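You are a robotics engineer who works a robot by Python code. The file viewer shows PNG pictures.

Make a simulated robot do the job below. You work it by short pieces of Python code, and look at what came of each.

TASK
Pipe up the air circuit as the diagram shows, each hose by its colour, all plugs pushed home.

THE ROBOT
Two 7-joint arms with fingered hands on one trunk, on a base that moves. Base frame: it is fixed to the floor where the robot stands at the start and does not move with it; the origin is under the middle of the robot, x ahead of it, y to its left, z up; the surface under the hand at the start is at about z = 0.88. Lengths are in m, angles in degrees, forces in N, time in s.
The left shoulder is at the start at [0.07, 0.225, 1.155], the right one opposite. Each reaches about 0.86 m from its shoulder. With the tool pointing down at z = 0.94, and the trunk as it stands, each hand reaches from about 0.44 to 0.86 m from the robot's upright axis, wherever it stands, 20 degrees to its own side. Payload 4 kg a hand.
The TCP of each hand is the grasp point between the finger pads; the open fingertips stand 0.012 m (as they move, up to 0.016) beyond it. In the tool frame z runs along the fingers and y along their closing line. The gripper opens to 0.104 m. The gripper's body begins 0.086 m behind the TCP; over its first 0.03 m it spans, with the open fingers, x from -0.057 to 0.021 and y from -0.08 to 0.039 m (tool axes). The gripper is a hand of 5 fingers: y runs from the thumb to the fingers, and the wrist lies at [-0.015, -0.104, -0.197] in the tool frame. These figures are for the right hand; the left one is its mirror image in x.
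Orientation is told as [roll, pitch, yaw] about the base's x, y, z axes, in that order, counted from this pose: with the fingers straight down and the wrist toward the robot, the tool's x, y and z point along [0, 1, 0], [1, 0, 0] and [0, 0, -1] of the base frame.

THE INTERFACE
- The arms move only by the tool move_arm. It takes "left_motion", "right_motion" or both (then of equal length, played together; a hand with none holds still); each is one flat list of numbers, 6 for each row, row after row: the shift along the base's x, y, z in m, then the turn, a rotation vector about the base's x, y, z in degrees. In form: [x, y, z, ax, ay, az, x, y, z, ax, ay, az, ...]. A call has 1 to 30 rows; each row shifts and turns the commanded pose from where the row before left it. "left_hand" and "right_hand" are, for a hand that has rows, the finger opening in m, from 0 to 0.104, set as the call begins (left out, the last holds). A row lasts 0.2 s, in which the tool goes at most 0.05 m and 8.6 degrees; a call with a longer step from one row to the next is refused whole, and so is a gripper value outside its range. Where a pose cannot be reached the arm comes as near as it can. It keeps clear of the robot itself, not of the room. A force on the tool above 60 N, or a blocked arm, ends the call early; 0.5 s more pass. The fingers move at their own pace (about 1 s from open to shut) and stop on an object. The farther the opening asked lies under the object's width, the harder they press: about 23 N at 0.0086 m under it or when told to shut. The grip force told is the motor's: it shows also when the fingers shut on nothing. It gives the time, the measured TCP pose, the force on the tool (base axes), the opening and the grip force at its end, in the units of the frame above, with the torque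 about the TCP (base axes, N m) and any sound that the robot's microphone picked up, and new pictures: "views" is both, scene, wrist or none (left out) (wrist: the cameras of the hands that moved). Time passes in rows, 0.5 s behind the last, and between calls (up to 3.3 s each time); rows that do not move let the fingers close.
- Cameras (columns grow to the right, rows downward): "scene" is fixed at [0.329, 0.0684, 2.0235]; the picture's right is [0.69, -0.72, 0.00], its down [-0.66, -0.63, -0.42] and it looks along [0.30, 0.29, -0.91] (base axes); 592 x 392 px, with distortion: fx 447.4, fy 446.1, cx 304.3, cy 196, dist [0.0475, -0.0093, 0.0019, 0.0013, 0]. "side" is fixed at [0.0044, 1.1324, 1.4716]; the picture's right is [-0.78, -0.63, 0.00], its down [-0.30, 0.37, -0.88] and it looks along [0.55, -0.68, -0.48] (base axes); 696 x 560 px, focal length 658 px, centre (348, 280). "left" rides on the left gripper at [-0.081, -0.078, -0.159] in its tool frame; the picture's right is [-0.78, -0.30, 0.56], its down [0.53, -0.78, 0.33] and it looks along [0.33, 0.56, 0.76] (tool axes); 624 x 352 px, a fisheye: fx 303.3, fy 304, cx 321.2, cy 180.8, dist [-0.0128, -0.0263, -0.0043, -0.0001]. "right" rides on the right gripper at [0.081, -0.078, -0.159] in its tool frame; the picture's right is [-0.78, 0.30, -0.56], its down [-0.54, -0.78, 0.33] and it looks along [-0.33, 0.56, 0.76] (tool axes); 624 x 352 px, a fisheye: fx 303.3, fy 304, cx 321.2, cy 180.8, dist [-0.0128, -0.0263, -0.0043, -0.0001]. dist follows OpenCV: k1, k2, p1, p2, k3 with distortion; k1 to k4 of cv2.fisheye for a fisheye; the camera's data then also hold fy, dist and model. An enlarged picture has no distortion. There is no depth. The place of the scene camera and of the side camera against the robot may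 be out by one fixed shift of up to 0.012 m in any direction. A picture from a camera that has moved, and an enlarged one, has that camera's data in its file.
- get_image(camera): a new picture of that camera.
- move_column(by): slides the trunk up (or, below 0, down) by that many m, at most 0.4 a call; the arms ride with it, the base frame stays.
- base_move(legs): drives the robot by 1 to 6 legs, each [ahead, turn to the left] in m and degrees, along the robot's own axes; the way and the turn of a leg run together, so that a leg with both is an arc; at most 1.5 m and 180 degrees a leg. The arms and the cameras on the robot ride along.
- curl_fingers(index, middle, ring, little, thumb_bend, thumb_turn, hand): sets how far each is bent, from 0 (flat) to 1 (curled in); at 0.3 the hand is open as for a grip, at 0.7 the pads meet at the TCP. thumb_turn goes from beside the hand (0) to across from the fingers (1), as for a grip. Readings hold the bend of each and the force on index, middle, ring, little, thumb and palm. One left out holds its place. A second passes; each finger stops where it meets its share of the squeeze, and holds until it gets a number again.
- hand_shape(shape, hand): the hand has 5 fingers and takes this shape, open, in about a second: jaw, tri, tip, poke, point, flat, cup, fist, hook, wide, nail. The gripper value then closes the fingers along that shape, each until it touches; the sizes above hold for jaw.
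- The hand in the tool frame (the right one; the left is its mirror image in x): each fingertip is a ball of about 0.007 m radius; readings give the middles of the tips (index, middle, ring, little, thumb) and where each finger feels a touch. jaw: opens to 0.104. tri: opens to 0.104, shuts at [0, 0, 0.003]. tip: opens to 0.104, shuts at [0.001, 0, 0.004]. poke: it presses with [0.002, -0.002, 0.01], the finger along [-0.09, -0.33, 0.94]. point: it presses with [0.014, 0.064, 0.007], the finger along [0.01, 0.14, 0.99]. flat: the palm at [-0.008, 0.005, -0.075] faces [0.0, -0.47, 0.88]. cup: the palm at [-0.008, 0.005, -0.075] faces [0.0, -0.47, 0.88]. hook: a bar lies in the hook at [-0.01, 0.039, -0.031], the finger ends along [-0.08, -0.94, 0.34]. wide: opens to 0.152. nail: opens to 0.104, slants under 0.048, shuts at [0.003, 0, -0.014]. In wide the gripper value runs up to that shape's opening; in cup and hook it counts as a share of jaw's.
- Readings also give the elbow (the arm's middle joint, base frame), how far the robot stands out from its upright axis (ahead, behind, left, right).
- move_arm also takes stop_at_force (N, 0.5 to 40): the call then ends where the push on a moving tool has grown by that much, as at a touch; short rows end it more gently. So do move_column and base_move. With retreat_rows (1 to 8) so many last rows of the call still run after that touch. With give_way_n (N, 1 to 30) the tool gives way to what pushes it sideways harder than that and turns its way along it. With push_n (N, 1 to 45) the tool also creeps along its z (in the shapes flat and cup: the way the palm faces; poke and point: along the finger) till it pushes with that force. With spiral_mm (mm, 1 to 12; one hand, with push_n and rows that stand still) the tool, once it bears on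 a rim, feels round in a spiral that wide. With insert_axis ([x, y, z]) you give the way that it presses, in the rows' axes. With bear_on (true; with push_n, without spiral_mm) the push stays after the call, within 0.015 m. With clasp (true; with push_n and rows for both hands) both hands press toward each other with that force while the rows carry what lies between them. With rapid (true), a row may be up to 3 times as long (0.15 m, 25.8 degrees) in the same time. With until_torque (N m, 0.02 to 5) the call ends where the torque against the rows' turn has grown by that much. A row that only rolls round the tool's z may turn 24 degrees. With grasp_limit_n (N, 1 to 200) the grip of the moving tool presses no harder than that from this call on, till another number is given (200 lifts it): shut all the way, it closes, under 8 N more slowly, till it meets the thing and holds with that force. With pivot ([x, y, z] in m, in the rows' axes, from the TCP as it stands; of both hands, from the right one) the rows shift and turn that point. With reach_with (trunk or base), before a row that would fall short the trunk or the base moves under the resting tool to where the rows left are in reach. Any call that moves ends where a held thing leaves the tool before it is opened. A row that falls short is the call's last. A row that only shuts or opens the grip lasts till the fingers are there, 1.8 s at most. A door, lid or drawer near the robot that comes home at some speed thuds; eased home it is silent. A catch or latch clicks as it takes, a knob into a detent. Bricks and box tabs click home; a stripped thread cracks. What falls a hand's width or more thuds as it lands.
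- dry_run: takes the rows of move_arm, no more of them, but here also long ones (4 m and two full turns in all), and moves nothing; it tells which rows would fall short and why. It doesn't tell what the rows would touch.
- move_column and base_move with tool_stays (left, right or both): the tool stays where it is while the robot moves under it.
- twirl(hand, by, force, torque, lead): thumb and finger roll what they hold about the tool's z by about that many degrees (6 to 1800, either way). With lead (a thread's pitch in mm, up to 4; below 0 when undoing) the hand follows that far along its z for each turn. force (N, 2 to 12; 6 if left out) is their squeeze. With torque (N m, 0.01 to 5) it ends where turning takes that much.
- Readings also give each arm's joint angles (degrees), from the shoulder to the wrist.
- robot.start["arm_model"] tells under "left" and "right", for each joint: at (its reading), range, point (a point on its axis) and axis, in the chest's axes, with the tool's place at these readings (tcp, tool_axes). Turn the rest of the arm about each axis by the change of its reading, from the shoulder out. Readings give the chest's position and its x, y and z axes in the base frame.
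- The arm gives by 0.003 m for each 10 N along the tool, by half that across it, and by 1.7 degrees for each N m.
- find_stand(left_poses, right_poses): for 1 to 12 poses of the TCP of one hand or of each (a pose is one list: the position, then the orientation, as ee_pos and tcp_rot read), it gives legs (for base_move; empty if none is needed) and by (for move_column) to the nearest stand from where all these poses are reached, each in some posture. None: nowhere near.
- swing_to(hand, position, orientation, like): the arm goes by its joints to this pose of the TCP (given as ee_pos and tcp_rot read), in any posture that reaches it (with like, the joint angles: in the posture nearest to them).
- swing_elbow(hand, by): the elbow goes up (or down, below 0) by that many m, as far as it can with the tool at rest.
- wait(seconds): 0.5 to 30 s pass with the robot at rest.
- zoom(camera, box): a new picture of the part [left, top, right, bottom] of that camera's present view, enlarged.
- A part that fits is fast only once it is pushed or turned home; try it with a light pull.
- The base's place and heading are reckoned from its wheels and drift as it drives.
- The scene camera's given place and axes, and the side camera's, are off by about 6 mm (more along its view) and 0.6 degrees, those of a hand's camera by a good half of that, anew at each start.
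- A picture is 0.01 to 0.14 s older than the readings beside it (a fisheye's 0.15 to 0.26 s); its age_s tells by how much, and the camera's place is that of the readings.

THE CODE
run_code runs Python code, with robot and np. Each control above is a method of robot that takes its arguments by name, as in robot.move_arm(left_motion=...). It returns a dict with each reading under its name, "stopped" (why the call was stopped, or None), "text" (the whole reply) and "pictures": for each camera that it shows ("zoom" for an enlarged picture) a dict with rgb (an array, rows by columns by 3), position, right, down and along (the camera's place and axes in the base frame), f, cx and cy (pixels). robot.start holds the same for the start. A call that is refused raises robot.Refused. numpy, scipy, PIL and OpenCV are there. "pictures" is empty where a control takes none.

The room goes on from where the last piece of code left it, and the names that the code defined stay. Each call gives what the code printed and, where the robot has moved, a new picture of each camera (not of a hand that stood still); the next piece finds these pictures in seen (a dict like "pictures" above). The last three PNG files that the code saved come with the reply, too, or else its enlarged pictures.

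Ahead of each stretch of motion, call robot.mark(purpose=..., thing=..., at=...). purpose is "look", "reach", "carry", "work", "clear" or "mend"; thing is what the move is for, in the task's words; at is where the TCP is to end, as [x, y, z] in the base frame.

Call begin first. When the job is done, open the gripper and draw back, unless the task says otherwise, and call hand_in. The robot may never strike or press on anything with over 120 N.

Request:
begin()

```text
The code runs in /workdir/runs/start0.
time_s: 0.0
left_ee_pos: [0.2944, 0.4412, 1.2134]
left_tcp_rot: [0.0, 0.1, 0.0]
left_force: [-0.9, 0.2, 1.1]
left_ft_torque: [0.03, -0.01, 0.01]
left_finger_gap: 0.1037
left_finger_force: 0.0
left_shape: jaw
left_bend: [0.3, 0.3, 0.3, 0.3, 0.3, 0.97]
left_finger forces: [0.1, 0.0, 0.0, 0.0, 0.0, 0.0]
left_fingertips: [[-0.0065, 0.0583, 0.0027], [0.0107, 0.0588, 0.004], [0.0276, 0.0599, 0.0003], [0.0436, 0.0573, -0.0193], [0.0004, -0.0594, 0.0021]]
left_joint angles: [-29.7, 84.3, 94.3, 117.8, 101.5, -115.2, 24.6]
left_elbow: [0.0651, 0.559, 1.1455]
right_ee_pos: [0.4354, 0.0668, 1.2246]
right_tcp_rot: [0.2, -0.1, 0.0]
right_force: [0.2, -0.3, 0.0]
right_ft_torque: [0.03, 0.0, -0.03]
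right_finger_gap: 0.1035
right_finger_force: 0.1
right_shape: jaw
right_bend: [0.3, 0.3, 0.3, 0.3, 0.3, 0.97]
right_finger forces: [0.1, 0.1, 0.0, 0.0, 0.1, 0.0]
right_fingertips: [[0.0062, 0.0577, 0.0032], [-0.0109, 0.0586, 0.0034], [-0.028, 0.0593, -0.0001], [-0.0432, 0.0571, -0.0191], [0.0001, -0.0589, 0.0011]]
right_joint angles: [121.3, 7.0, -73.7, 94.4, -94.7, 105.9, -94.1]
right_elbow: [0.3496, -0.2474, 1.3336]
trunk travel left (down, up): [-0.65, 0.29]
robot x, y, heading: [-0.0014, -0.0009, -0.1]
stands out: [0.512, 0.27, 0.618, 0.308]
chest position: [0.0003, 0.0007, 1.156]
chest axes: [[1.0, 0.0, -0.0001], [0.0, 1.0, -0.0002], [0.0001, 0.0002, 1.0]]
at 0 s; pictures: scene, right, left, side
```

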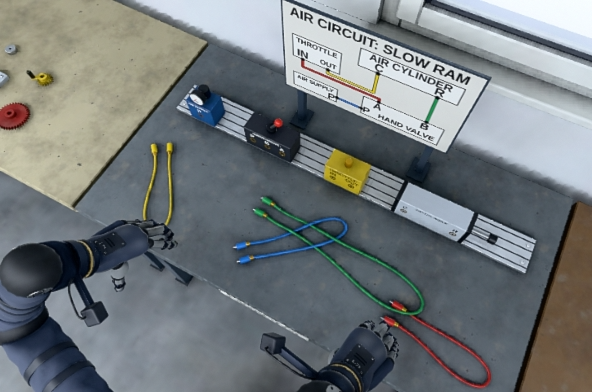

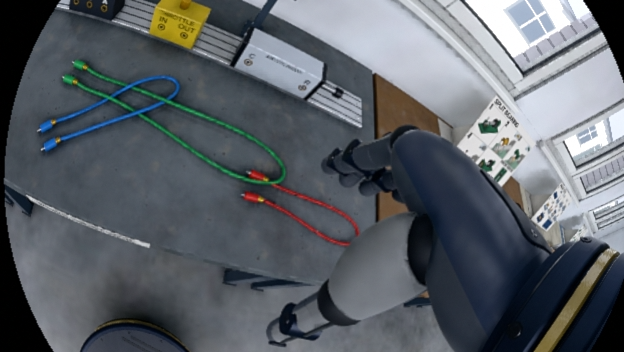

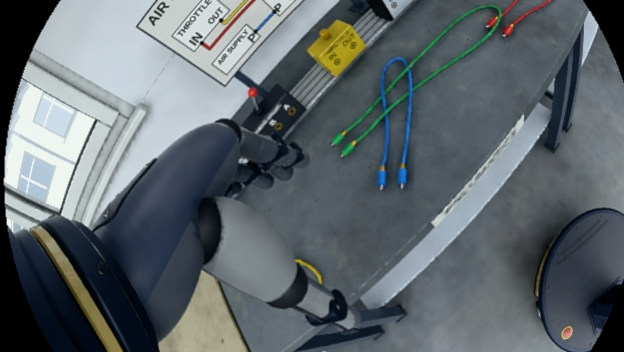

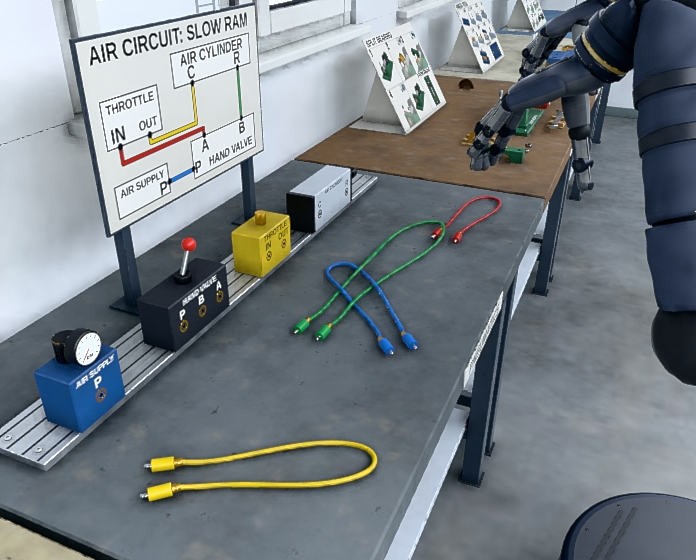

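```python
import json
from PIL import Image
print({k:(type(v)) for k,v in robot.start.items()})
print(robot.start['text'])
for c,p in robot.start['pictures'].items():
    print(c,{k:v for k,v in p.items() if k!='rgb'})
print(robot.start['arm_model'])
z=robot.zoom(camera='side',box=[60,0,290,240])
print({k:v for k,v in z['pictures']['zoom'].items() if k!='rgb'}, z['pictures']['zoom']['rgb'].shape)
z=robot.zoom(camera='side',box=[20,220,250,450])
z=robot.zoom(camera='side',box=[215,150,385,290])
```

```text
{'stopped': <class 'NoneType'>, 'text': <class 'str'>, 'time_s': <class 'float'>, 'left_ee_pos': <class 'list'>, 'left_tcp_rot': <class 'list'>, 'left_force': <class 'list'>, 'left_ft_torque': <class 'list'>, 'left_finger_gap': <class 'float'>, 'left_finger_force': <class 'float'>, 'left_shape': <class 'str'>, 'left_bend': <class 'list'>, 'left_finger forces': <class 'list'>, 'left_fingertips': <class 'list'>, 'left_joint angles': <class 'list'>, 'left_elbow': <class 'list'>, 'right_ee_pos': <class 'list'>, 'right_tcp_rot': <class 'list'>, 'right_force': <class 'list'>, 'right_ft_torque': <class 'list'>, 'right_finger_gap': <class 'float'>, 'right_finger_force': <class 'float'>, 'right_shape': <class 'str'>, 'right_bend': <class 'list'>, 'right_finger forces': <class 'list'>, 'right_fingertips': <class 'list'>, 'right_joint angles': <class 'list'>, 'right_elbow': <class 'list'>, 'trunk travel left (down, up)': <class 'list'>, 'robot x, y, heading': <class 'list'>, 'stands out': <class 'list'>, 'chest position': <class 'list'>, 'chest axes': <class 'list'>, 'pictures': <class 'dict'>, 'arm_model': <class 'dict'>}
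time_s: 0.0
left_ee_pos: [0.2944, 0.4412, 1.2134]
left_tcp_rot: [0.0, 0.1, 0.0]
left_force: [-0.9, 0.2, 1.1]
left_ft_torque: [0.03, -0.01, 0.01]
left_finger_gap: 0.1037
left_finger_force: 0.0
left_shape: jaw
left_bend: [0.3, 0.3, 0.3, 0.3, 0.3, 0.97]
left_finger forces: [0.1, 0.0, 0.0, 0.0, 0.0, 0.0]
left_fingertips: [[-0.0065, 0.0583, 0.0027], [0.0107, 0.0588, 0.004], [0.0276, 0.0599, 0.0003], [0.0436, 0.0573, -0.0193], [0.0004, -0.0594, 0.0021]]
left_joint angles: [-29.7, 84.3, 94.3, 117.8, 101.5, -115.2, 24.6]
left_elbow: [0.0651, 0.559, 1.1455]
right_ee_pos: [0.4354, 0.0668, 1.2246]
right_tcp_rot: [0.2, -0.1, 0.0]
right_force: [0.2, -0.3, 0.0]
right_ft_torque: [0.03, 0.0, -0.03]
right_finger_gap: 0.1035
right_finger_force: 0.1
right_shape: jaw
right_bend: [0.3, 0.3, 0.3, 0.3, 0.3, 0.97]
right_finger forces: [0.1, 0.1, 0.0, 0.0, 0.1, 0.0]
right_fingertips: [[0.0062, 0.0577, 0.0032], [-0.0109, 0.0586, 0.0034], [-0.028, 0.0593, -0.0001], [-0.0432, 0.0571, -0.0191], [0.0001, -0.0589, 0.0011]]
right_joint angles: [121.3, 7.0, -73.7, 94.4, -94.7, 105.9, -94.1]
right_elbow: [0.3496, -0.2474, 1.3336]
trunk travel left (down, up): [-0.65, 0.29]
robot x, y, heading: [-0.0014, -0.0009, -0.1]
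stands out: [0.512, 0.27, 0.618, 0.308]
chest position: [0.0003, 0.0007, 1.156]
chest axes: [[1.0, 0.0, -0.0001], [0.0, 1.0, -0.0002], [0.0001, 0.0002, 1.0]]
scene {'position': array([0.329 , 0.0684, 2.0235]), 'right': array([ 0.6901, -0.7237,  0.    ]), 'down': array([-0.657 , -0.6265, -0.4194]), 'along': array([ 0.3035,  0.2895, -0.9078]), 'f': 447.4, 'cx': 304.3, 'cy': 196.0, 'fy': 446.1, 'dist': array([ 0.0475, -0.0093,  0.0019,  0.0013,  0.    ]), 'model': 'radial', 'age_s': 0.073}
right {'position': array([0.3566, 0.1467, 1.3857]), 'right': array([ 0.2957, -0.7767,  0.5562]), 'down': array([-0.7765, -0.5346, -0.3336]), 'along': array([ 0.5564, -0.3332, -0.7613]), 'f': 303.3, 'cx': 321.2, 'cy': 180.8, 'fy': 304.0, 'dist': array([-0.0128, -0.0263, -0.0043, -0.0001]), 'model': 'fisheye', 'age_s': 0.197}
left {'position': array([0.2169, 0.3612, 1.3728]), 'right': array([-0.2942, -0.7758, -0.5581]), 'down': array([-0.7766,  0.5344, -0.3336]), 'along': array([ 0.5572,  0.3353, -0.7597]), 'f': 303.3, 'cx': 321.2, 'cy': 180.8, 'fy': 304.0, 'dist': array([-0.0128, -0.0263, -0.0043, -0.0001]), 'model': 'fisheye', 'age_s': 0.185}
side {'position': array([0.0044, 1.1324, 1.4716]), 'right': array([-0.7766, -0.63  ,  0.    ]), 'down': array([-0.3036,  0.3742, -0.8763]), 'along': array([ 0.5521, -0.6805, -0.4818]), 'f': 657.9, 'cx': 348.0, 'cy': 280.0, 'age_s': 0.084}
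{'left': {'at': [-29.75, 84.33, 94.27, 117.84, 101.46, -115.17, 24.63], 'range': [[-66.0, 170.0], [-23.0, 147.0], [-147.0, 147.0], [2.0, 144.0], [-164.0, 164.0], [-115.0, 115.0], [-172.0, 172.0]], 'point': [[0.0698, 0.1547, 0.0001], [0.0698, 0.2247, 0.0001], [0.065, 0.3233, -0.0083], [0.0622, 0.5551, -0.0101], [0.1051, 0.5361, 0.0795], [0.1897, 0.4565, 0.2555], [0.2228, 0.4566, 0.2115]], 'axis': [[0.0, -1.0, -0.0002], [0.8683, 0.0001, -0.4961], [0.049, -0.9951, 0.0856], [0.9026, 0.0075, -0.4303], [-0.401, 0.3777, -0.8346], [-0.3326, -0.9089, -0.2516], [-0.602, -0.0008, 0.7985]], 'slides': [False, False, False, False, False, False, False], 'tcp': [0.2941, 0.4417, 0.0582], 'tool_axes': [[-0.0002, 1.0, 0.0008], [1.0, 0.0002, 0.0002], [0.0002, 0.0008, -1.0]]}, 'right': {'at': [121.27, 7.01, -73.66, 94.39, -94.71, 105.9, -94.07], 'range': [[-66.0, 170.0], [-23.0, 147.0], [-147.0, 147.0], [2.0, 144.0], [-164.0, 164.0], [-115.0, 115.0], [-172.0, 172.0]], 'point': [[0.0698, -0.1553, 0.0], [0.0698, -0.2253, 0.0], [0.1538, -0.2374, 0.051], [0.3489, -0.2465, 0.1761], [0.3547, -0.1524, 0.2127], [0.3314, 0.0498, 0.2678], [0.3645, 0.0498, 0.2239]], 'axis': [[0.0, -1.0, -0.0002], [0.5192, 0.0002, -0.8547], [0.8483, -0.1222, 0.5152], [-0.5275, -0.2794, 0.8023], [-0.1108, 0.9589, 0.2611], [-0.7962, 0.0716, -0.6008], [0.6025, 0.0013, -0.7981]], 'slides': [False, False, False, False, False, False, False], 'tcp': [0.436, 0.0651, 0.0706], 'tool_axes': [[-0.0002, 1.0, 0.0014], [1.0, 0.0002, 0.0008], [0.0008, 0.0014, -1.0]]}}
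{'position': array([0.0044, 1.1324, 1.4716]), 'right': array([-0.7766, -0.63  ,  0.    ]), 'down': array([-0.3036,  0.3742, -0.8763]), 'along': array([ 0.5521, -0.6805, -0.4818]), 'f': 1535.0, 'cx': 751.7, 'cy': 653.3, 'age_s': 0.084} (560, 696, 3)
at 0 s; pictures: 002_zoom.png, 003_zoom.png, 004_zoom.png
```

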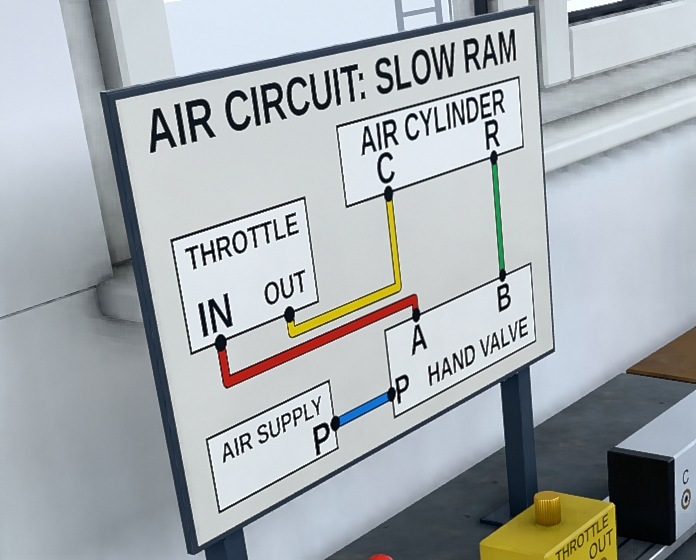

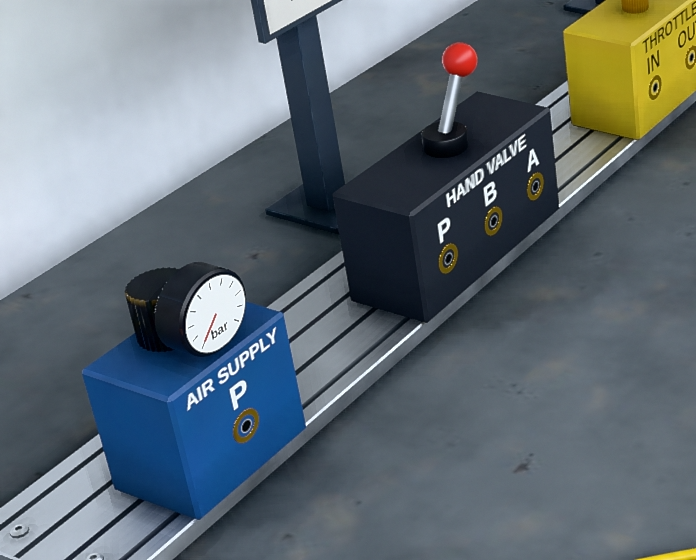

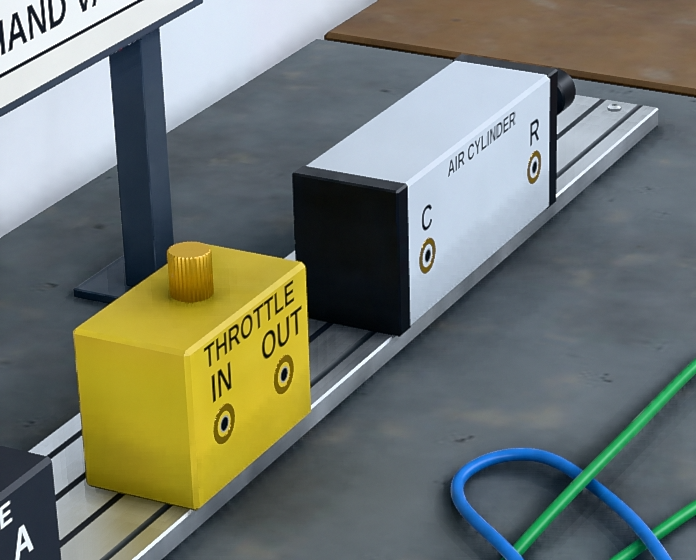

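```python
import os
os.makedirs('im',exist_ok=True)
Z={}
def zm(name,cam,box,save=True):
    r=robot.zoom(camera=cam,box=box); p=r['pictures']['zoom']; Z[name]=p
    return p
zm('s_yel','side',[120,430,236,523]);zm('s_gb','side',[280,280,430,400]);zm('s_red','side',[410,180,526,273])
```

```text
at 0 s; pictures: 005_zoom.png, 006_zoom.png, 007_zoom.png
```

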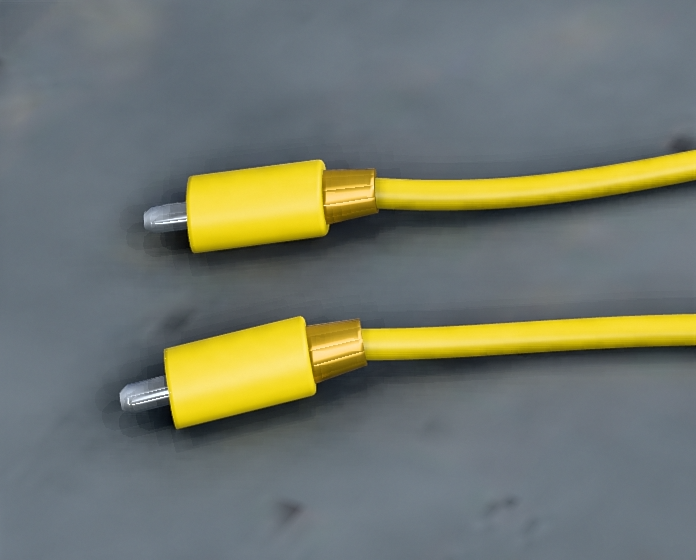

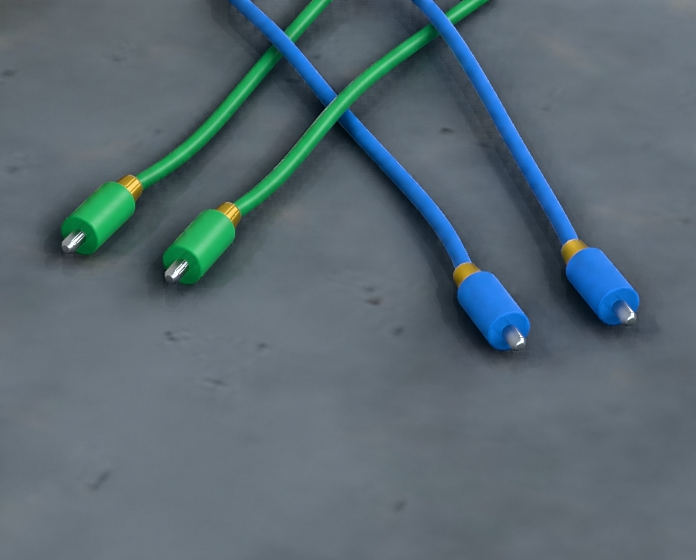

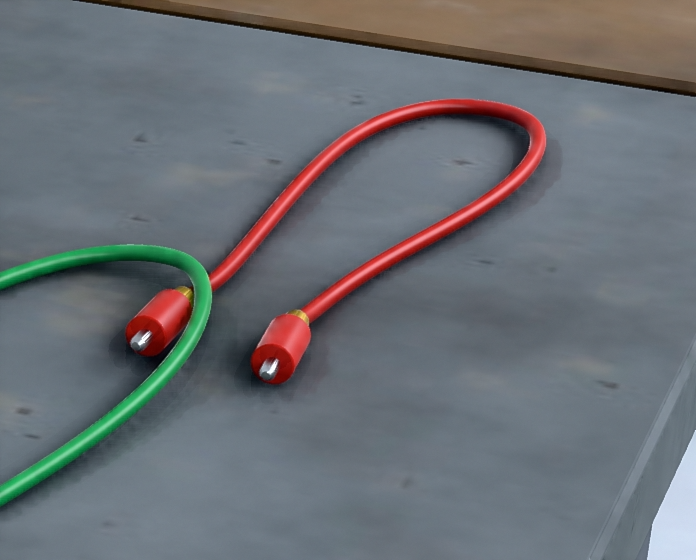

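```python
zm('c_yel','scene',[115,130,215,196]);zm('c_gb','scene',[210,185,355,281]);zm('c_red','scene',[360,285,505,392])
```

```text
at 0 s; pictures: 008_zoom.png, 009_zoom.png, 010_zoom.png
```

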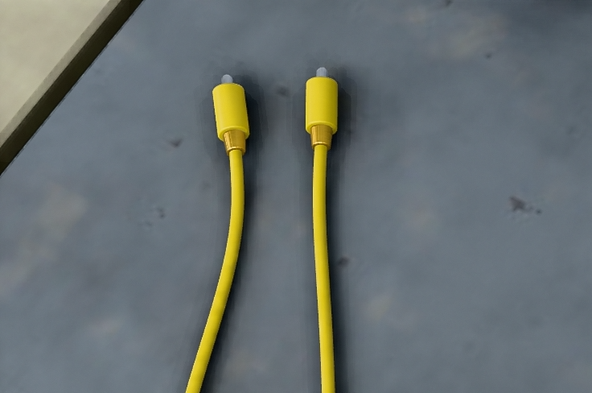

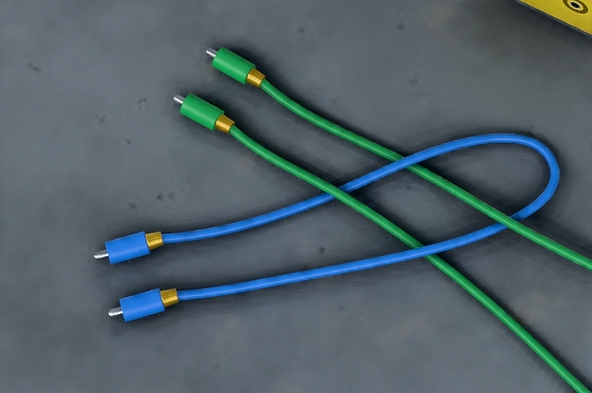

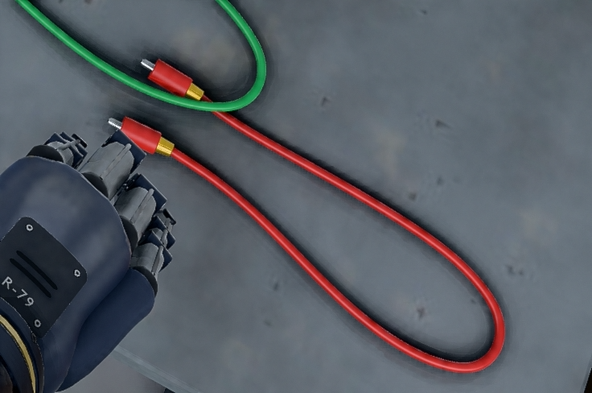

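```python
zm('c_sv','scene',[175,80,305,166]);zm('c_thr','scene',[300,140,400,206]);zm('c_cyl','scene',[380,175,490,248])
```

```text
at 0 s; pictures: 011_zoom.png, 012_zoom.png, 013_zoom.png
```

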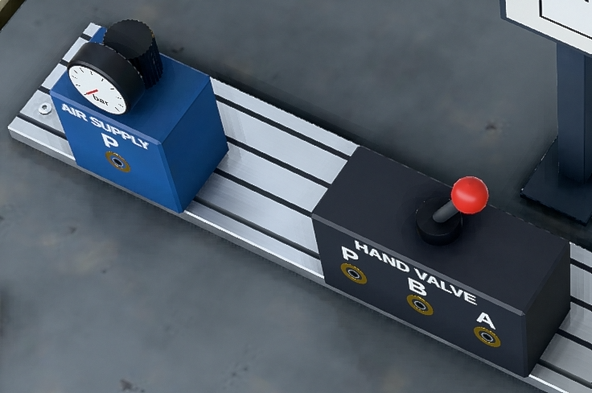

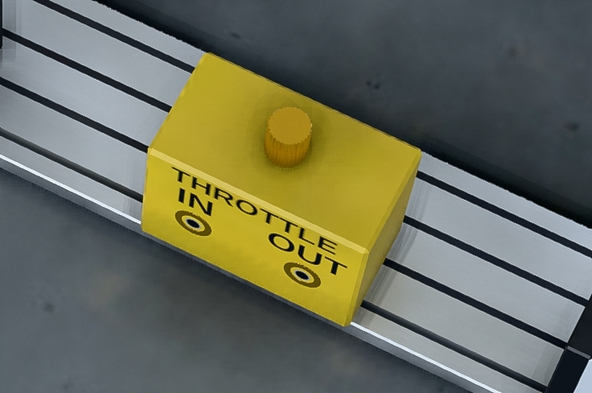

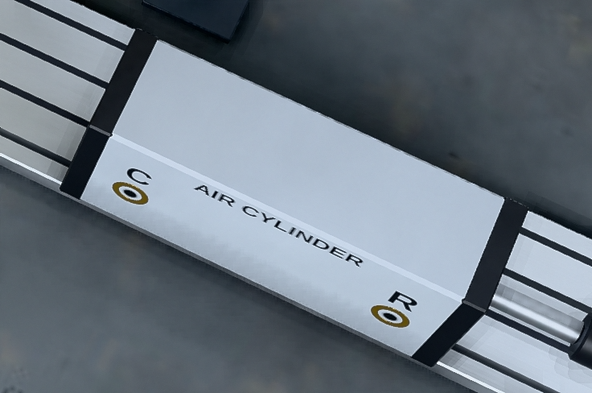

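```python
import cv2
np.set_printoptions(precision=4,suppress=True,linewidth=160)
def ray(p,u,v):
    f=p['f'];fy=p.get('fy',f)
    m=p.get('model')
    K=np.array([[f,0,p['cx']],[0,fy,p['cy']],[0,0,1.]])
    if m=='fisheye':
        x,y=(u-p['cx'])/f,(v-p['cy'])/fy
        td=np.hypot(x,y);k=p['dist'];t=td
        for _ in range(30):
            t=td/(1+k[0]*t**2+k[1]*t**4+k[2]*t**6+k[3]*t**8)
        d=np.array([np.sin(t)*x/max(td,1e-9),np.sin(t)*y/max(td,1e-9),np.cos(t)])
    elif m=='radial':
        x,y=cv2.undistortPoints(np.array([[[u,v]]],float),K,np.array(p['dist']))[0,0]; d=np.array([x,y,1])
    else:
        d=np.array([(u-p['cx'])/f,(v-p['cy'])/fy,1])
    w=d[0]*p['right']+d[1]*p['down']+d[2]*p['along']
    return np.array(p['position']),w/np.linalg.norm(w)
def proj(p,X):
    X=np.asarray(X,float)-p['position']
    c=np.array([X@p['right'],X@p['down'],X@p['along']])
    f=p['f'];fy=p.get('fy',f);m=p.get('model')
    if m=='fisheye':
        r=np.hypot(c[0],c[1]);t=np.arctan2(r,c[2]);k=p['dist']
        td=t*(1+k[0]*t**2+k[1]*t**4+k[2]*t**6+k[3]*t**8)
        return np.array([p['cx']+f*td*c[0]/r,p['cy']+fy*td*c[1]/r])
    x,y=c[0]/c[2],c[1]/c[2]
    if m=='radial':
        k1,k2,p1,p2,k3=p['dist'];r2=x*x+y*y;s=1+k1*r2+k2*r2**2+k3*r2**3
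        x,y=x*s+2*p1*x*y+p2*(r2+2*x*x),y*s+p1*(r2+2*y*y)+2*p2*x*y
    return np.array([p['cx']+f*x,p['cy']+fy*y])
def tri(rays):
    A=np.zeros((3,3));b=np.zeros(3)
    for o,d in rays:
        M=np.eye(3)-np.outer(d,d);A+=M;b+=M@o
    X=np.linalg.solve(A,b)
    return X,[round(float(np.linalg.norm(np.cross(X-o,d))),4) for o,d in rays]
def onz(r,z):
    o,d=r;return o+d*(z-o[2])/d[2]
zm('s_sv','side',[20,220,250,450]);zm('s_tc','side',[215,150,385,290])
obs={'SP':[('c_sv',118,161),('s_sv',246,426)],'VP':[('c_sv',354,273),('s_sv',448,258)],'VB':[('c_sv',420,305),('s_sv',493,221)],'VA':[('c_sv',487,337),('s_sv',535,186)],
'IN':[('c_thr',193,223),('s_tc',224,424)],'OUT':[('c_thr',302,274),('s_tc',284,375)],'C':[('c_cyl',130,193),('s_tc',427,256)],'R':[('c_cyl',390,316),('s_tc',534,167)],
'y1tip':[('c_yel',322,69),('s_yel',144,219)],'y2tip':[('c_yel',226,76),('s_yel',121,399)],
'y1end':[('c_yel',321,147),('s_yel',378,192)],'y2end':[('c_yel',235,151),('s_yel',364,343)],
'g1tip':[('c_gb',207,51),('s_gb',67,246)],'g2tip':[('c_gb',175,97),('s_gb',170,276)],
'g1end':[('c_gb',262,82),('s_gb',138,182)],'g2end':[('c_gb',232,127),('s_gb',236,209)],
'b1tip':[('c_gb',95,256),('s_gb',519,344)],'b2tip':[('c_gb',109,313),('s_gb',629,319)],
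'b1end':[('c_gb',162,238),('s_gb',463,267)],'b2end':[('c_gb',177,295),('s_gb',570,244)],
'r1tip':[('c_red',142,62),('s_red',137,345)],'r2tip':[('c_red',109,121),('s_red',266,373)],
'r1end':[('c_red',202,96),('s_red',190,291)],'r2end':[('c_red',172,150),('s_red',301,316)],
}
P0={}
for k,o in obs.items():
    X,e=tri([ray(Z[n],u,v) for n,u,v in o]);P0[k]=X;print(k,X,e)
```

```text
SP [0.6727 0.8128 0.9354] [0.0005, 0.0005]
VP [0.719  0.6422 0.9363] [0.0003, 0.0003]
VB [0.7314 0.5961 0.9362] [0.0001, 0.0001]
VA [0.7437 0.5499 0.9366] [0.0, 0.0]
IN [0.7852 0.3974 0.9371] [0.0005, 0.0005]
OUT [0.7997 0.3437 0.9373] [0.0008, 0.0008]
C [0.8395 0.1963 0.9381] [0.0006, 0.0006]
R [0.8744 0.0664 0.9393] [0.0007, 0.0007]
y1tip [0.5607 0.8343 0.8975] [0.0003, 0.0003]
y2tip [0.5252 0.8653 0.8975] [0.0005, 0.0005]
y1end [0.5317 0.8    0.8969] [0.0009, 0.0009]
y2end [0.501  0.8278 0.8979] [0.001, 0.001]
g1tip [0.6182 0.5107 0.899 ] [0.0006, 0.0006]
g2tip [0.5797 0.5019 0.8985] [0.0009, 0.0009]
g1end [0.6266 0.4666 0.9002] [0.0015, 0.0015]
g2end [0.5896 0.4577 0.8997] [0.002, 0.002]
b1tip [0.4672 0.4588 0.8973] [0.0011, 0.0011]
b2tip [0.4476 0.4244 0.8972] [0.0012, 0.0012]
b1end [0.5058 0.4362 0.899 ] [0.0004, 0.0004]
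b2end [0.4862 0.4017 0.8987] [0.0004, 0.0004]
r1tip [0.6412 0.074  0.8994] [0.0015, 0.0015]
r2tip [0.5956 0.0652 0.8992] [0.0015, 0.0015]
r1end [0.6491 0.0301 0.9024] [0.0028, 0.0028]
r2end [0.6083 0.0228 0.9018] [0.0024, 0.0024]
at 0 s; pictures: 014_zoom.png, 015_zoom.png
```

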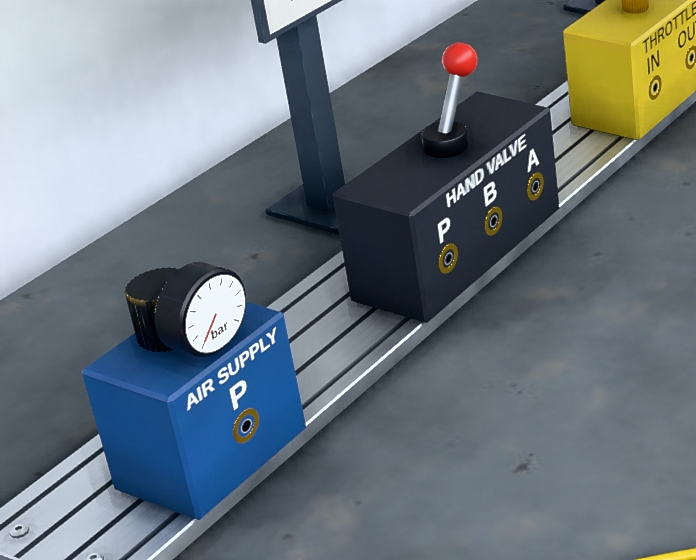

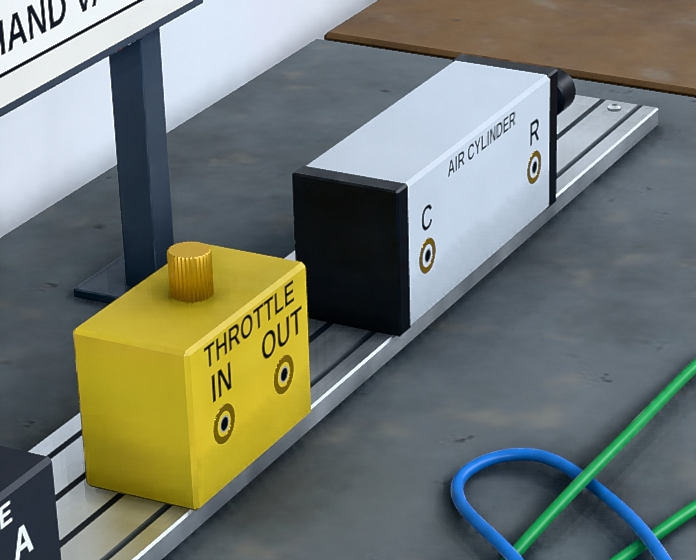

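```python
zm('s_hand','side',[450,60,620,200]);zm('s_SP','side',[60,340,150,430]);zm('r_hand','right',[230,90,500,352])
```

```text
at 0 s; pictures: 016_zoom.png, 017_zoom.png, 018_zoom.png
```

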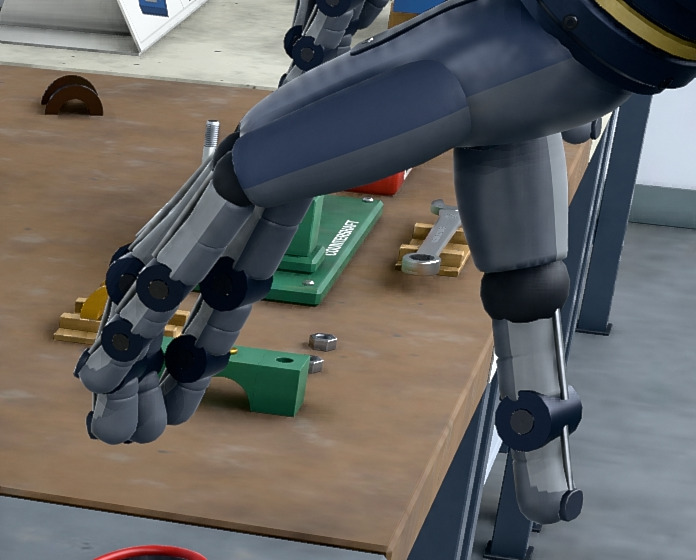

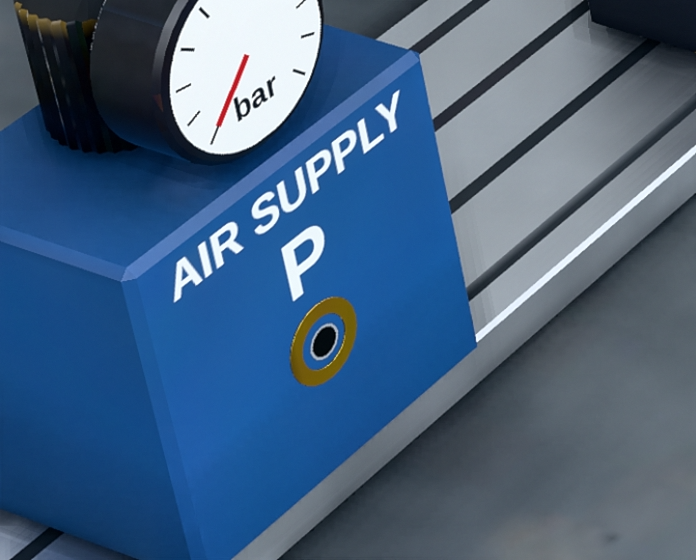

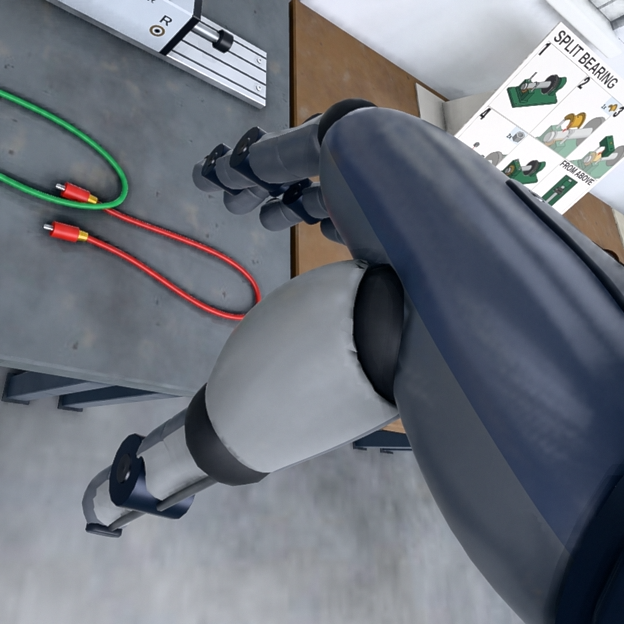

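```python
zm('s_cross','side',[305,205,465,333]);zm('c_cross','scene',[275,200,375,266]);zm('s_edge','side',[380,200,696,560])
```

```text
at 0 s; pictures: 019_zoom.png, 020_zoom.png, 021_zoom.png
```

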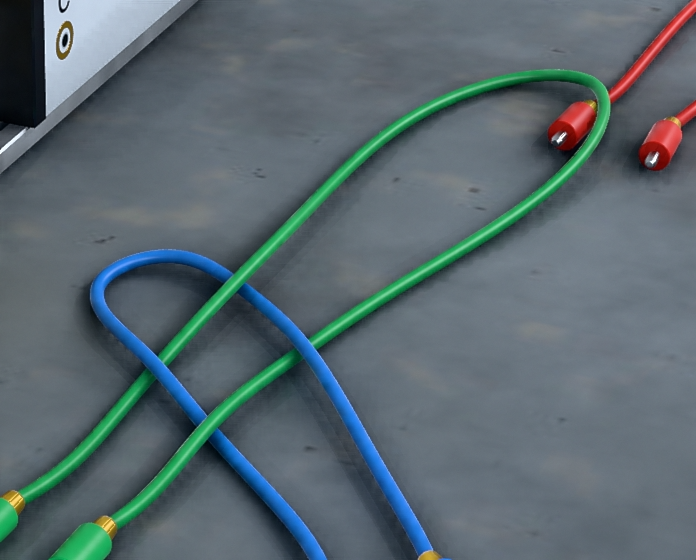

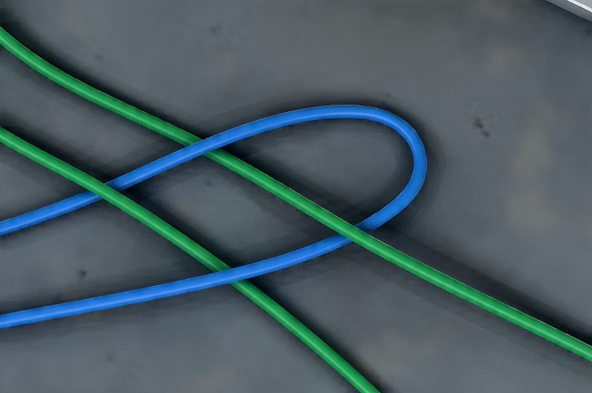

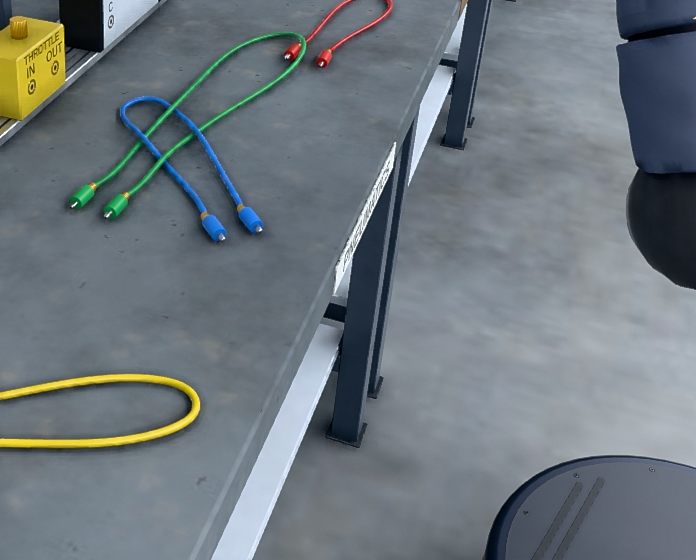

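```python
ports=['SP','VP','VB','VA','IN','OUT','C','R']
A=np.array([P0[k] for k in ports]);d=np.linalg.svd(A[:,:2]-A[:,:2].mean(0))[2][0]
if d[1]<0:d=-d
tv=np.array([d[0],d[1],0]);nv=np.array([d[1],-d[0],0]);print('n ang',np.degrees(np.arctan2(nv[1],nv[0])))
def uv(X): return np.array([X@nv,X@tv,X[2]])
for k in P0: print(k,uv(P0[k]))
S=robot.start['pictures']
ZT=0.889
for px in [(76,206),(150,252),(222,291),(305,337),(575,203),(520,390),(207,42),(590,205)]:
    print('edge',px,uv(onz(ray(S['scene'],*px),ZT)))
for nm,o in {'ball':[('c_sv',469,195),('s_sv',460,60)],'valvetopFL':[('c_sv',313,214),('s_sv',412,214)],'supTopFR':[('c_sv',163,143),('s_sv',283,311)],'gauge':[('c_sv',98,91),('s_sv',216,314)],'thrTopFL':[('c_thr',149,150),('s_tc',186,355)],'knob':[('c_thr',290,125),('s_tc',190,250)],'cylTopFL':[('c_cyl',88,125),('s_tc',405,187)]}.items():
    X,e=tri([ray(Z[n],u,v) for n,u,v in o]);print(nm,uv(X),e)
for nm,a,b in [('signBL',(286,84),(108,236)),('signBR',(446,152),(263,151)),('signTR',(491,78),(256,3))]:
    X,e=tri([ray(S['scene'],*a),ray(S['side'],*b)]);print(nm,uv(X),e)
print('leg foot',uv(onz(ray(Z['s_edge'],345,440),0)),uv(onz(ray(Z['s_edge'],375,393),0)),uv(onz(ray(Z['s_edge'],453,146),0)))
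print('base rim',[onz(ray(Z['s_edge'],*p),0.25) for p in [(487,555),(600,458),(696,475)]])
def length(pts,cam='scene'):
    X=np.array([onz(ray(S[cam],*p),ZT+0.004) for p in pts]);return np.linalg.norm(np.diff(X,axis=0),axis=1).sum()
print('green',length([(274,205),(283,212),(310,225),(345,243),(385,266),(412,285),(423,302),(420,312),(410,315),(385,306),(355,282),(320,250),(290,230),(267,217)]))
print('blue',length([(250,244),(275,239),(300,228),(325,220),(340,219),(346,227),(341,236),(315,247),(285,254),(254,258)]))
print('red',length([(409,310),(430,324),(460,344),(482,362),(489,376),(483,387),(470,386),(445,368),(420,341),(401,324)]))
print('yellow',length([(183,462),(215,459),(260,452),(310,443),(350,443),(372,453),(374,466),(355,477),(310,484),(250,484),(180,487)],'side'))
# plug dims from side zoom of y1
zc=0.8975
for nm,p in [('tip',(144,219)),('front',(189,214)),('rear',(325,198)),('ferr',(377,192))]: print(nm,onz(ray(Z['s_yel'],*p),zc))
dist=np.linalg.norm(P0['y1tip']-S['side']['position']);dep=(P0['y1tip']-S['side']['position'])@S['side']['along']
print('mm/px',dep/Z['s_yel']['f']*1000, 'body px 77, pin px 27, ferrule 53..44, hose 31')
```

```text
n ang 15.126957145948865
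SP [0.8615 0.6091 0.9354]
VP [0.8617 0.4323 0.9363]
VB [0.8616 0.3846 0.9362]
VA [0.8615 0.3368 0.9366]
IN [0.8617 0.1787 0.9371]
OUT [0.8617 0.1231 0.9373]
C [ 0.8617 -0.0296  0.9381]
R [ 0.8614 -0.1641  0.9393]
y1tip [0.759  0.6591 0.8975]
y2tip [0.7328 0.6983 0.8975]
y1end [0.722  0.6335 0.8969]
y2end [0.6997 0.6684 0.8979]
g1tip [0.7301 0.3317 0.899 ]
g2tip [0.6906 0.3332 0.8985]
g1end [0.7267 0.2869 0.9002]
g2end [0.6886 0.288  0.8997]
b1tip [0.5708 0.321  0.8973]
b2tip [0.5429 0.2929 0.8972]
b1end [0.6021 0.2891 0.899 ]
b2end [0.5742 0.2609 0.8987]
r1tip [ 0.6382 -0.0959  0.8994]
r2tip [ 0.592  -0.0925  0.8992]
r1end [ 0.6345 -0.1403  0.9024]
r2end [ 0.5932 -0.1367  0.9018]
edge (76, 206) [0.4715 0.7658 0.889 ]
edge (150, 252) [0.46   0.5093 0.889 ]
edge (222, 291) [0.4629 0.2869 0.889 ]
edge (305, 337) [0.465  0.0488 0.889 ]
edge (575, 203) [ 1.1304 -0.4274  0.889 ]
edge (520, 390) [ 0.6012 -0.4363  0.889 ]
edge (207, 42) [1.1366 0.7814 0.889 ]
edge (590, 205) [ 1.1434 -0.4636  0.889 ]
ball [0.891  0.3606 1.0342] [0.0004, 0.0004]
valvetopFL [0.8633 0.4569 0.9814] [0.0007, 0.0007]
supTopFR [0.8642 0.5661 0.9808] [0.0003, 0.0003]
gauge [0.8649 0.6084 1.0054] [0.0002, 0.0002]
thrTopFL [0.863  0.2043 0.9822] [0.0005, 0.0005]
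knob [0.8911 0.1505 1.0062] [0.0007, 0.0007]
cylTopFL [0.8585 0.0018 0.9885] [0.0019, 0.0019]
signBL [1.0076 0.4022 1.0433] [0.0015, 0.0015]
signBR [ 1.0071 -0.0585  1.0454] [0.0021, 0.0021]
signTR [ 1.0036 -0.0625  1.3326] [0.0019, 0.0019]
leg foot [ 0.5446 -0.3571 -0.    ] [ 0.5216 -0.5054  0.    ] [ 0.5492 -1.5844  0.    ]
base rim [array([0.2517, 0.0873, 0.25  ]), array([ 0.1877, -0.193 ,  0.25  ]), array([ 0.0626, -0.2509,  0.25  ])]
green 0.9716901968120257
blue 0.5494048644485923
red 0.48654167181527574
yellow 0.4947718116091523
tip [0.5604 0.8342 0.8975]
front [0.5545 0.8277 0.8975]
rear [0.537  0.8079 0.8975]
ferr [0.5303 0.8002 0.8975]
mm/px 0.19926733410528033 body px 77, pin px 27, ferrule 53..44, hose 31
at 0 s; pictures: none, as the robot has not moved
```

```python
from scipy.spatial.transform import Rotation as Ro
from scipy.optimize import least_squares
AM=robot.start['arm_model']
def rod(a,t):
    K=np.array([[0,-a[2],a[1]],[a[2],0,-a[0]],[-a[1],a[0],0]]);return np.eye(3)+np.sin(t)*K+(1-np.cos(t))*K@K
def fk(q,h='right'):
    m=AM[h];R=np.eye(3);t=np.zeros(3);pts=[]
    for i in range(7):
        a=np.array(m['axis'][i]);a/=np.linalg.norm(a);p=np.array(m['point'][i])
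        pts.append(R@p+t)
        Ri=rod(a,np.radians(q[i]-m['at'][i]));t=R@(p-Ri@p)+t;R=R@Ri
    return R@np.array(m['tcp'])+t,R@np.array(m['tool_axes']).T,pts
R0=np.array([[0,1,0],[1,0,0],[0,0,-1.]]).T
def Rz(a): return rod(np.array([0,0,1.]),np.radians(a))
def toolR(pin,tilt,roll=0):
    p=np.array([np.cos(np.radians(pin)),np.sin(np.radians(pin)),0]);up=np.array([0,0,1.]);t=np.radians(tilt)
    x=p*np.cos(t)+up*np.sin(t);z=p*np.sin(t)-up*np.cos(t);y=np.cross(z,x)
    return rod(p,np.radians(roll))@np.array([x,y,z]).T
def rpy(R): return Ro.from_matrix(R@R0.T).as_euler('xyz',degrees=True)
def fromrpy(e): return Ro.from_euler('xyz',e,degrees=True).as_matrix()@R0
rng_=np.array(AM['right']['range'])
def ik(p,R,stand,q0,h='right',w=0.002):
    x,y,hd,zc=stand;Rb=Rz(hd);pl=Rb.T@(p-np.array([x,y,zc]));Rl=Rb.T@R
    mid=rng_.mean(1);half=(rng_[:,1]-rng_[:,0])/2
    def f(q):
        a,b,_=fk(q,h);return np.r_[(a-pl),0.2*Ro.from_matrix(b@Rl.T).as_rotvec(),w*((q-mid)/half)**3]
    s=least_squares(f,np.clip(q0,rng_[:,0]+1,rng_[:,1]-1),bounds=(rng_[:,0],rng_[:,1]),x_scale=50,max_nfev=60)
    return s.x,np.linalg.norm(s.fun[:6]),np.min(np.minimum(s.x-rng_[:,0],rng_[:,1]-s.x))
NA=np.degrees(np.arctan2(nv[1],nv[0]))
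poses={}
for k in ports: poses[k]=(P0[k]-0.016*nv,toolR(NA,25))
for k in ['g1','b2','b1','r2','y1','y2']:
    d=P0[k+'tip']-P0[k+'end'];a=np.degrees(np.arctan2(d[1],d[0]));poses[k]=((P0[k+'tip']+P0[k+'end'])/2,toolR(a,25))
import time
seeds=[np.array([30,50,-20,80,0,0,0.]),np.array(AM['right']['at']),np.array([40,60,0,80,90,-60,0.])]
for stand in [(0.065,0.36,20,1.3),(0.065,0.36,45,1.3),(0.065,0.36,70,1.3),(0.04,0.3,80,1.3)]:
    t=time.time();print(stand)
    for k,(p,R) in poses.items():
        out=[ik(p,R,stand,s) for s in seeds[:2]]
        print('  ',k,*[f"{np.round(q).astype(int)} e{e:.3f} m{m:.0f} |" for q,e,m in out])
    print(time.time()-t)
```

```text
(0.065, 0.36, 20, 1.3)
   SP [ 70 -23 -90  33  36 -77 161] e0.129 m0 | [  70  -23  -90   33 -144   77  -19] e0.129 m0 |
   VP [ 70 -23 -90  20  35 -86 153] e0.033 m0 | [  70  -23  -90   20 -144   86  -27] e0.033 m0 |
   VB [ 70 -23 -89  15  35 -86 149] e0.012 m0 | [  70  -23  -92   15 -142   86  -30] e0.012 m0 |
   VA [ 65 -14 -69  28  13 -94 146] e0.000 m9 | [  75  -14 -109   28 -124   88  -25] e0.000 m9 |
   IN [ 40  -3 -21  64 -32 -97 116] e0.000 m18 | [  83   15 -115   64 -123   86  -16] e0.000 m29 |
   OUT [ 37   0 -14  69 -34 -93 109] e0.000 m22 | [  83   23 -115   69 -126   84  -18] e0.000 m31 |
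   C [ 34   8   3  73 -32 -83  94] e0.000 m31 | [  80   42 -109   73 -135   76  -28] e0.000 m29 |
   R [ 37  16  17  64 -28 -71  82] e0.000 m39 | [  76   53 -103   64 -136   64  -43] e0.000 m28 |
   g1 [ 32  30 -53  98  19 -58  73] e0.000 m46 | [  52   37  -81   98 -158   51  -85] e0.000 m6 |
   b2 [ 25  49 -55 114  64 -46  15] e0.000 m30 | [  64   54 -104  114 -119   23 -144] e0.000 m28 |
   b1 [ 30  43 -57 108  64 -48  15] e0.000 m36 | [  68   48 -106  108 -115   22 -144] e0.000 m28 |
   r2 [ -5  94 -45  94   4  17 108] e0.000 m50 | [ 110  100 -147  102  -85   16 -172] e0.029 m0 |
   y1 [ 59 -23 -90  44  18 -74 144] e0.076 m0 | [  59  -23  -90   44 -162   74  -36] e0.076 m0 |
   y2 [ 58 -23 -90  48  15 -71 141] e0.084 m0 | [  58  -23  -91   48 -164   71  -39] e0.084 m0 |
4.486943483352661
(0.065, 0.36, 45, 1.3)
   SP [ 69 -20 -20   7 -28 -86 153] e0.048 m3 | [  73  -18  -98    7 -129   85  -22] e0.048 m5 |
   VP [  44  -10   -5   54  -48 -103  129] e0.000 m12 | [  82   13 -116   54 -111   94   -5] e0.000 m21 |
   VB [  38   -9    1   65  -52 -102  121] e0.000 m13 | [  84   21 -118   65 -112   94   -1] e0.000 m21 |
   VA [  33   -7    5   74  -54 -100  114] e0.000 m15 | [  85   30 -118   74 -115   93    0] e0.000 m22 |
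   IN [ 24  -2  21  92 -50 -92  96] e0.000 m21 | [  81   56 -112   92 -129   92   -5] e0.000 m23 |
   OUT [ 22   1  28  95 -47 -89  90] e0.000 m24 | [  76   65 -106   95 -134   90  -10] e0.000 m25 |
   C [ 23   8  49  93 -39 -77  72] e0.000 m31 | [  50   83  -80   93 -141   77  -23] e0.000 m23 |
   R [ 22  22  60  81 -28 -70  63] e0.000 m45 | [   2   92  -42   81 -135   55  -31] e0.000 m29 |
   g1 [ -5  49 -17 117  15 -57  82] e0.000 m27 | [  -7   42  -10  117 -164   59 -107] e0.000 m0 |
   b2 [  5  86 -56 127  21 -13  73] e0.000 m17 | [ -28   81  -20  127 -141   16 -129] e0.000 m17 |
   b1 [  9  79 -53 123  44 -19  51] e0.000 m21 | [   5   79  -48  123 -135   19 -132] e0.000 m21 |
   r2 [-10 105 -92  92  80  57  53] e0.000 m42 | [  86  134 -131  108  -90   10 -172] e0.053 m0 |
   y1 [ 56 -13 -66  37   3 -92 143] e0.000 m10 | [  72  -13 -111   37 -129   85  -23] e0.000 m10 |
   y2 [ 58 -17 -72  34   7 -88 141] e0.000 m6 | [  71  -17 -110   34 -132   82  -27] e0.000 m6 |
4.475579500198364
(0.065, 0.36, 70, 1.3)
   SP [ 57  -8  37  40 -77 -96 136] e0.000 m15 | [  79   21 -112   40 -107   97   -5] e0.000 m18 |
   VP [ 33  -8  36  85 -68 -95 108] e0.000 m15 | [  83   55 -114   85 -114   97    9] e0.000 m18 |
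   VB [ 29  -7  39  92 -66 -93 102] e0.000 m16 | [  80   64 -111   92 -119   98    9] e0.000 m17 |
   VA [ 30 -10  49  97 -68 -86  94] e0.000 m13 | [  74   72 -105   97 -124   98    7] e0.000 m17 |
   IN [ 24  -1  65 107 -52 -80  76] e0.000 m22 | [  -9   99  -37  107 -127   78    6] e0.000 m37 |
   OUT [ 23   2  72 107 -47 -77  70] e0.000 m25 | [   3  104  -57  107 -127   68    7] e0.000 m37 |
   C [ -5  20  77  98 -18 -81  76] e0.000 m34 | [   3  111  -81   98 -132   40   11] e0.000 m32 |
   R [ -8  30  94  79 -12 -69  62] e0.000 m46 | [  14  107 -107   79 -136   18   12] e0.000 m28 |
   g1 [  44  101 -107  125  -17  -46  164] e0.000 m8 | [ 114  131 -147  125 -164   41  -82] e0.014 m0 |
   b2 [ -8 104 -84 129 100  44   1] e0.000 m15 | [  84  129 -147  129 -135    0 -143] e0.000 m0 |
   b1 [ -4 104 -79 128 104  36   1] e0.000 m16 | [  89  125 -145  128 -136    5 -138] e0.000 m2 |
   r2 [ -42   78 -106   74  110   97   62] e0.000 m18 | [  78  147 -147   78 -164  -42  -90] e0.020 m0 |
   y1 [ 27  -5  -5  77 -46 -98 116] e0.000 m17 | [  80   27 -118   77 -122   90    1] e0.000 m25 |
   y2 [ 28  -4 -12  76 -42 -97 116] e0.000 m18 | [  80   22 -118   75 -124   89   -3] e0.000 m26 |
4.302849054336548
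(0.04, 0.3, 80, 1.3)
   SP [ 69  11  54  10 -89 -91 149] e0.001 m8 | [  73   19 -103   10 -113   92  -21] e0.001 m8 |
   VP [ 49  -6  64  76 -86 -79 107] e0.000 m17 | [  79   63 -109   76 -115   96    3] e0.000 m19 |
   VB [ 41  -3  59  84 -76 -83 101] e0.000 m20 | [  74   71 -104   84 -119   96    3] e0.000 m19 |
   VA [ 39  -3  63  90 -73 -80  95] e0.000 m20 | [  66   78  -95   90 -123   96    2] e0.000 m19 |
   IN [ 38   4  82 100 -62 -69  72] e0.000 m27 | [  -3  103  -50  100 -118   70    7] e0.000 m44 |
   OUT [ 37   8  89 100 -57 -66  65] e0.000 m31 | [   1  107  -63  100 -119   60    8] e0.000 m40 |
   C [ 16  23  97  92 -35 -71  59] e0.000 m44 | [  32  112 -105   92 -126   42    2] e0.000 m35 |
   R [-15  32 100  74 -12 -69  68] e0.000 m46 | [  13  104 -118   74 -131   11   21] e0.000 m29 |
   g1 [  67  108 -126  121  -12  -42  161] e0.000 m11 | [ 121  141 -145  121 -164   44  -87] e0.000 m0 |
   b2 [  25  107 -114  126   99   40    6] e0.000 m18 | [  85  134 -145  126 -133    0 -140] e0.000 m2 |
   b1 [ -5 106 -82 124 104  42  10] e0.000 m20 | [  88  129 -143  124 -133    4 -135] e0.000 m4 |
   r2 [ -46   73 -105   75  117   99   66] e0.000 m16 | [  74  147 -147   80 -164  -37  -82] e0.050 m0 |
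   y1 [ 32  -2  11  70 -51 -92 114] e0.000 m21 | [  78   36 -113   70 -123   88   -5] e0.000 m27 |
   y2 [ 32  -1   4  68 -46 -91 113] e0.000 m22 | [  78   32 -114   68 -125   86   -9] e0.000 m29 |
4.4196882247924805
at 0 s; pictures: none, as the robot has not moved
```

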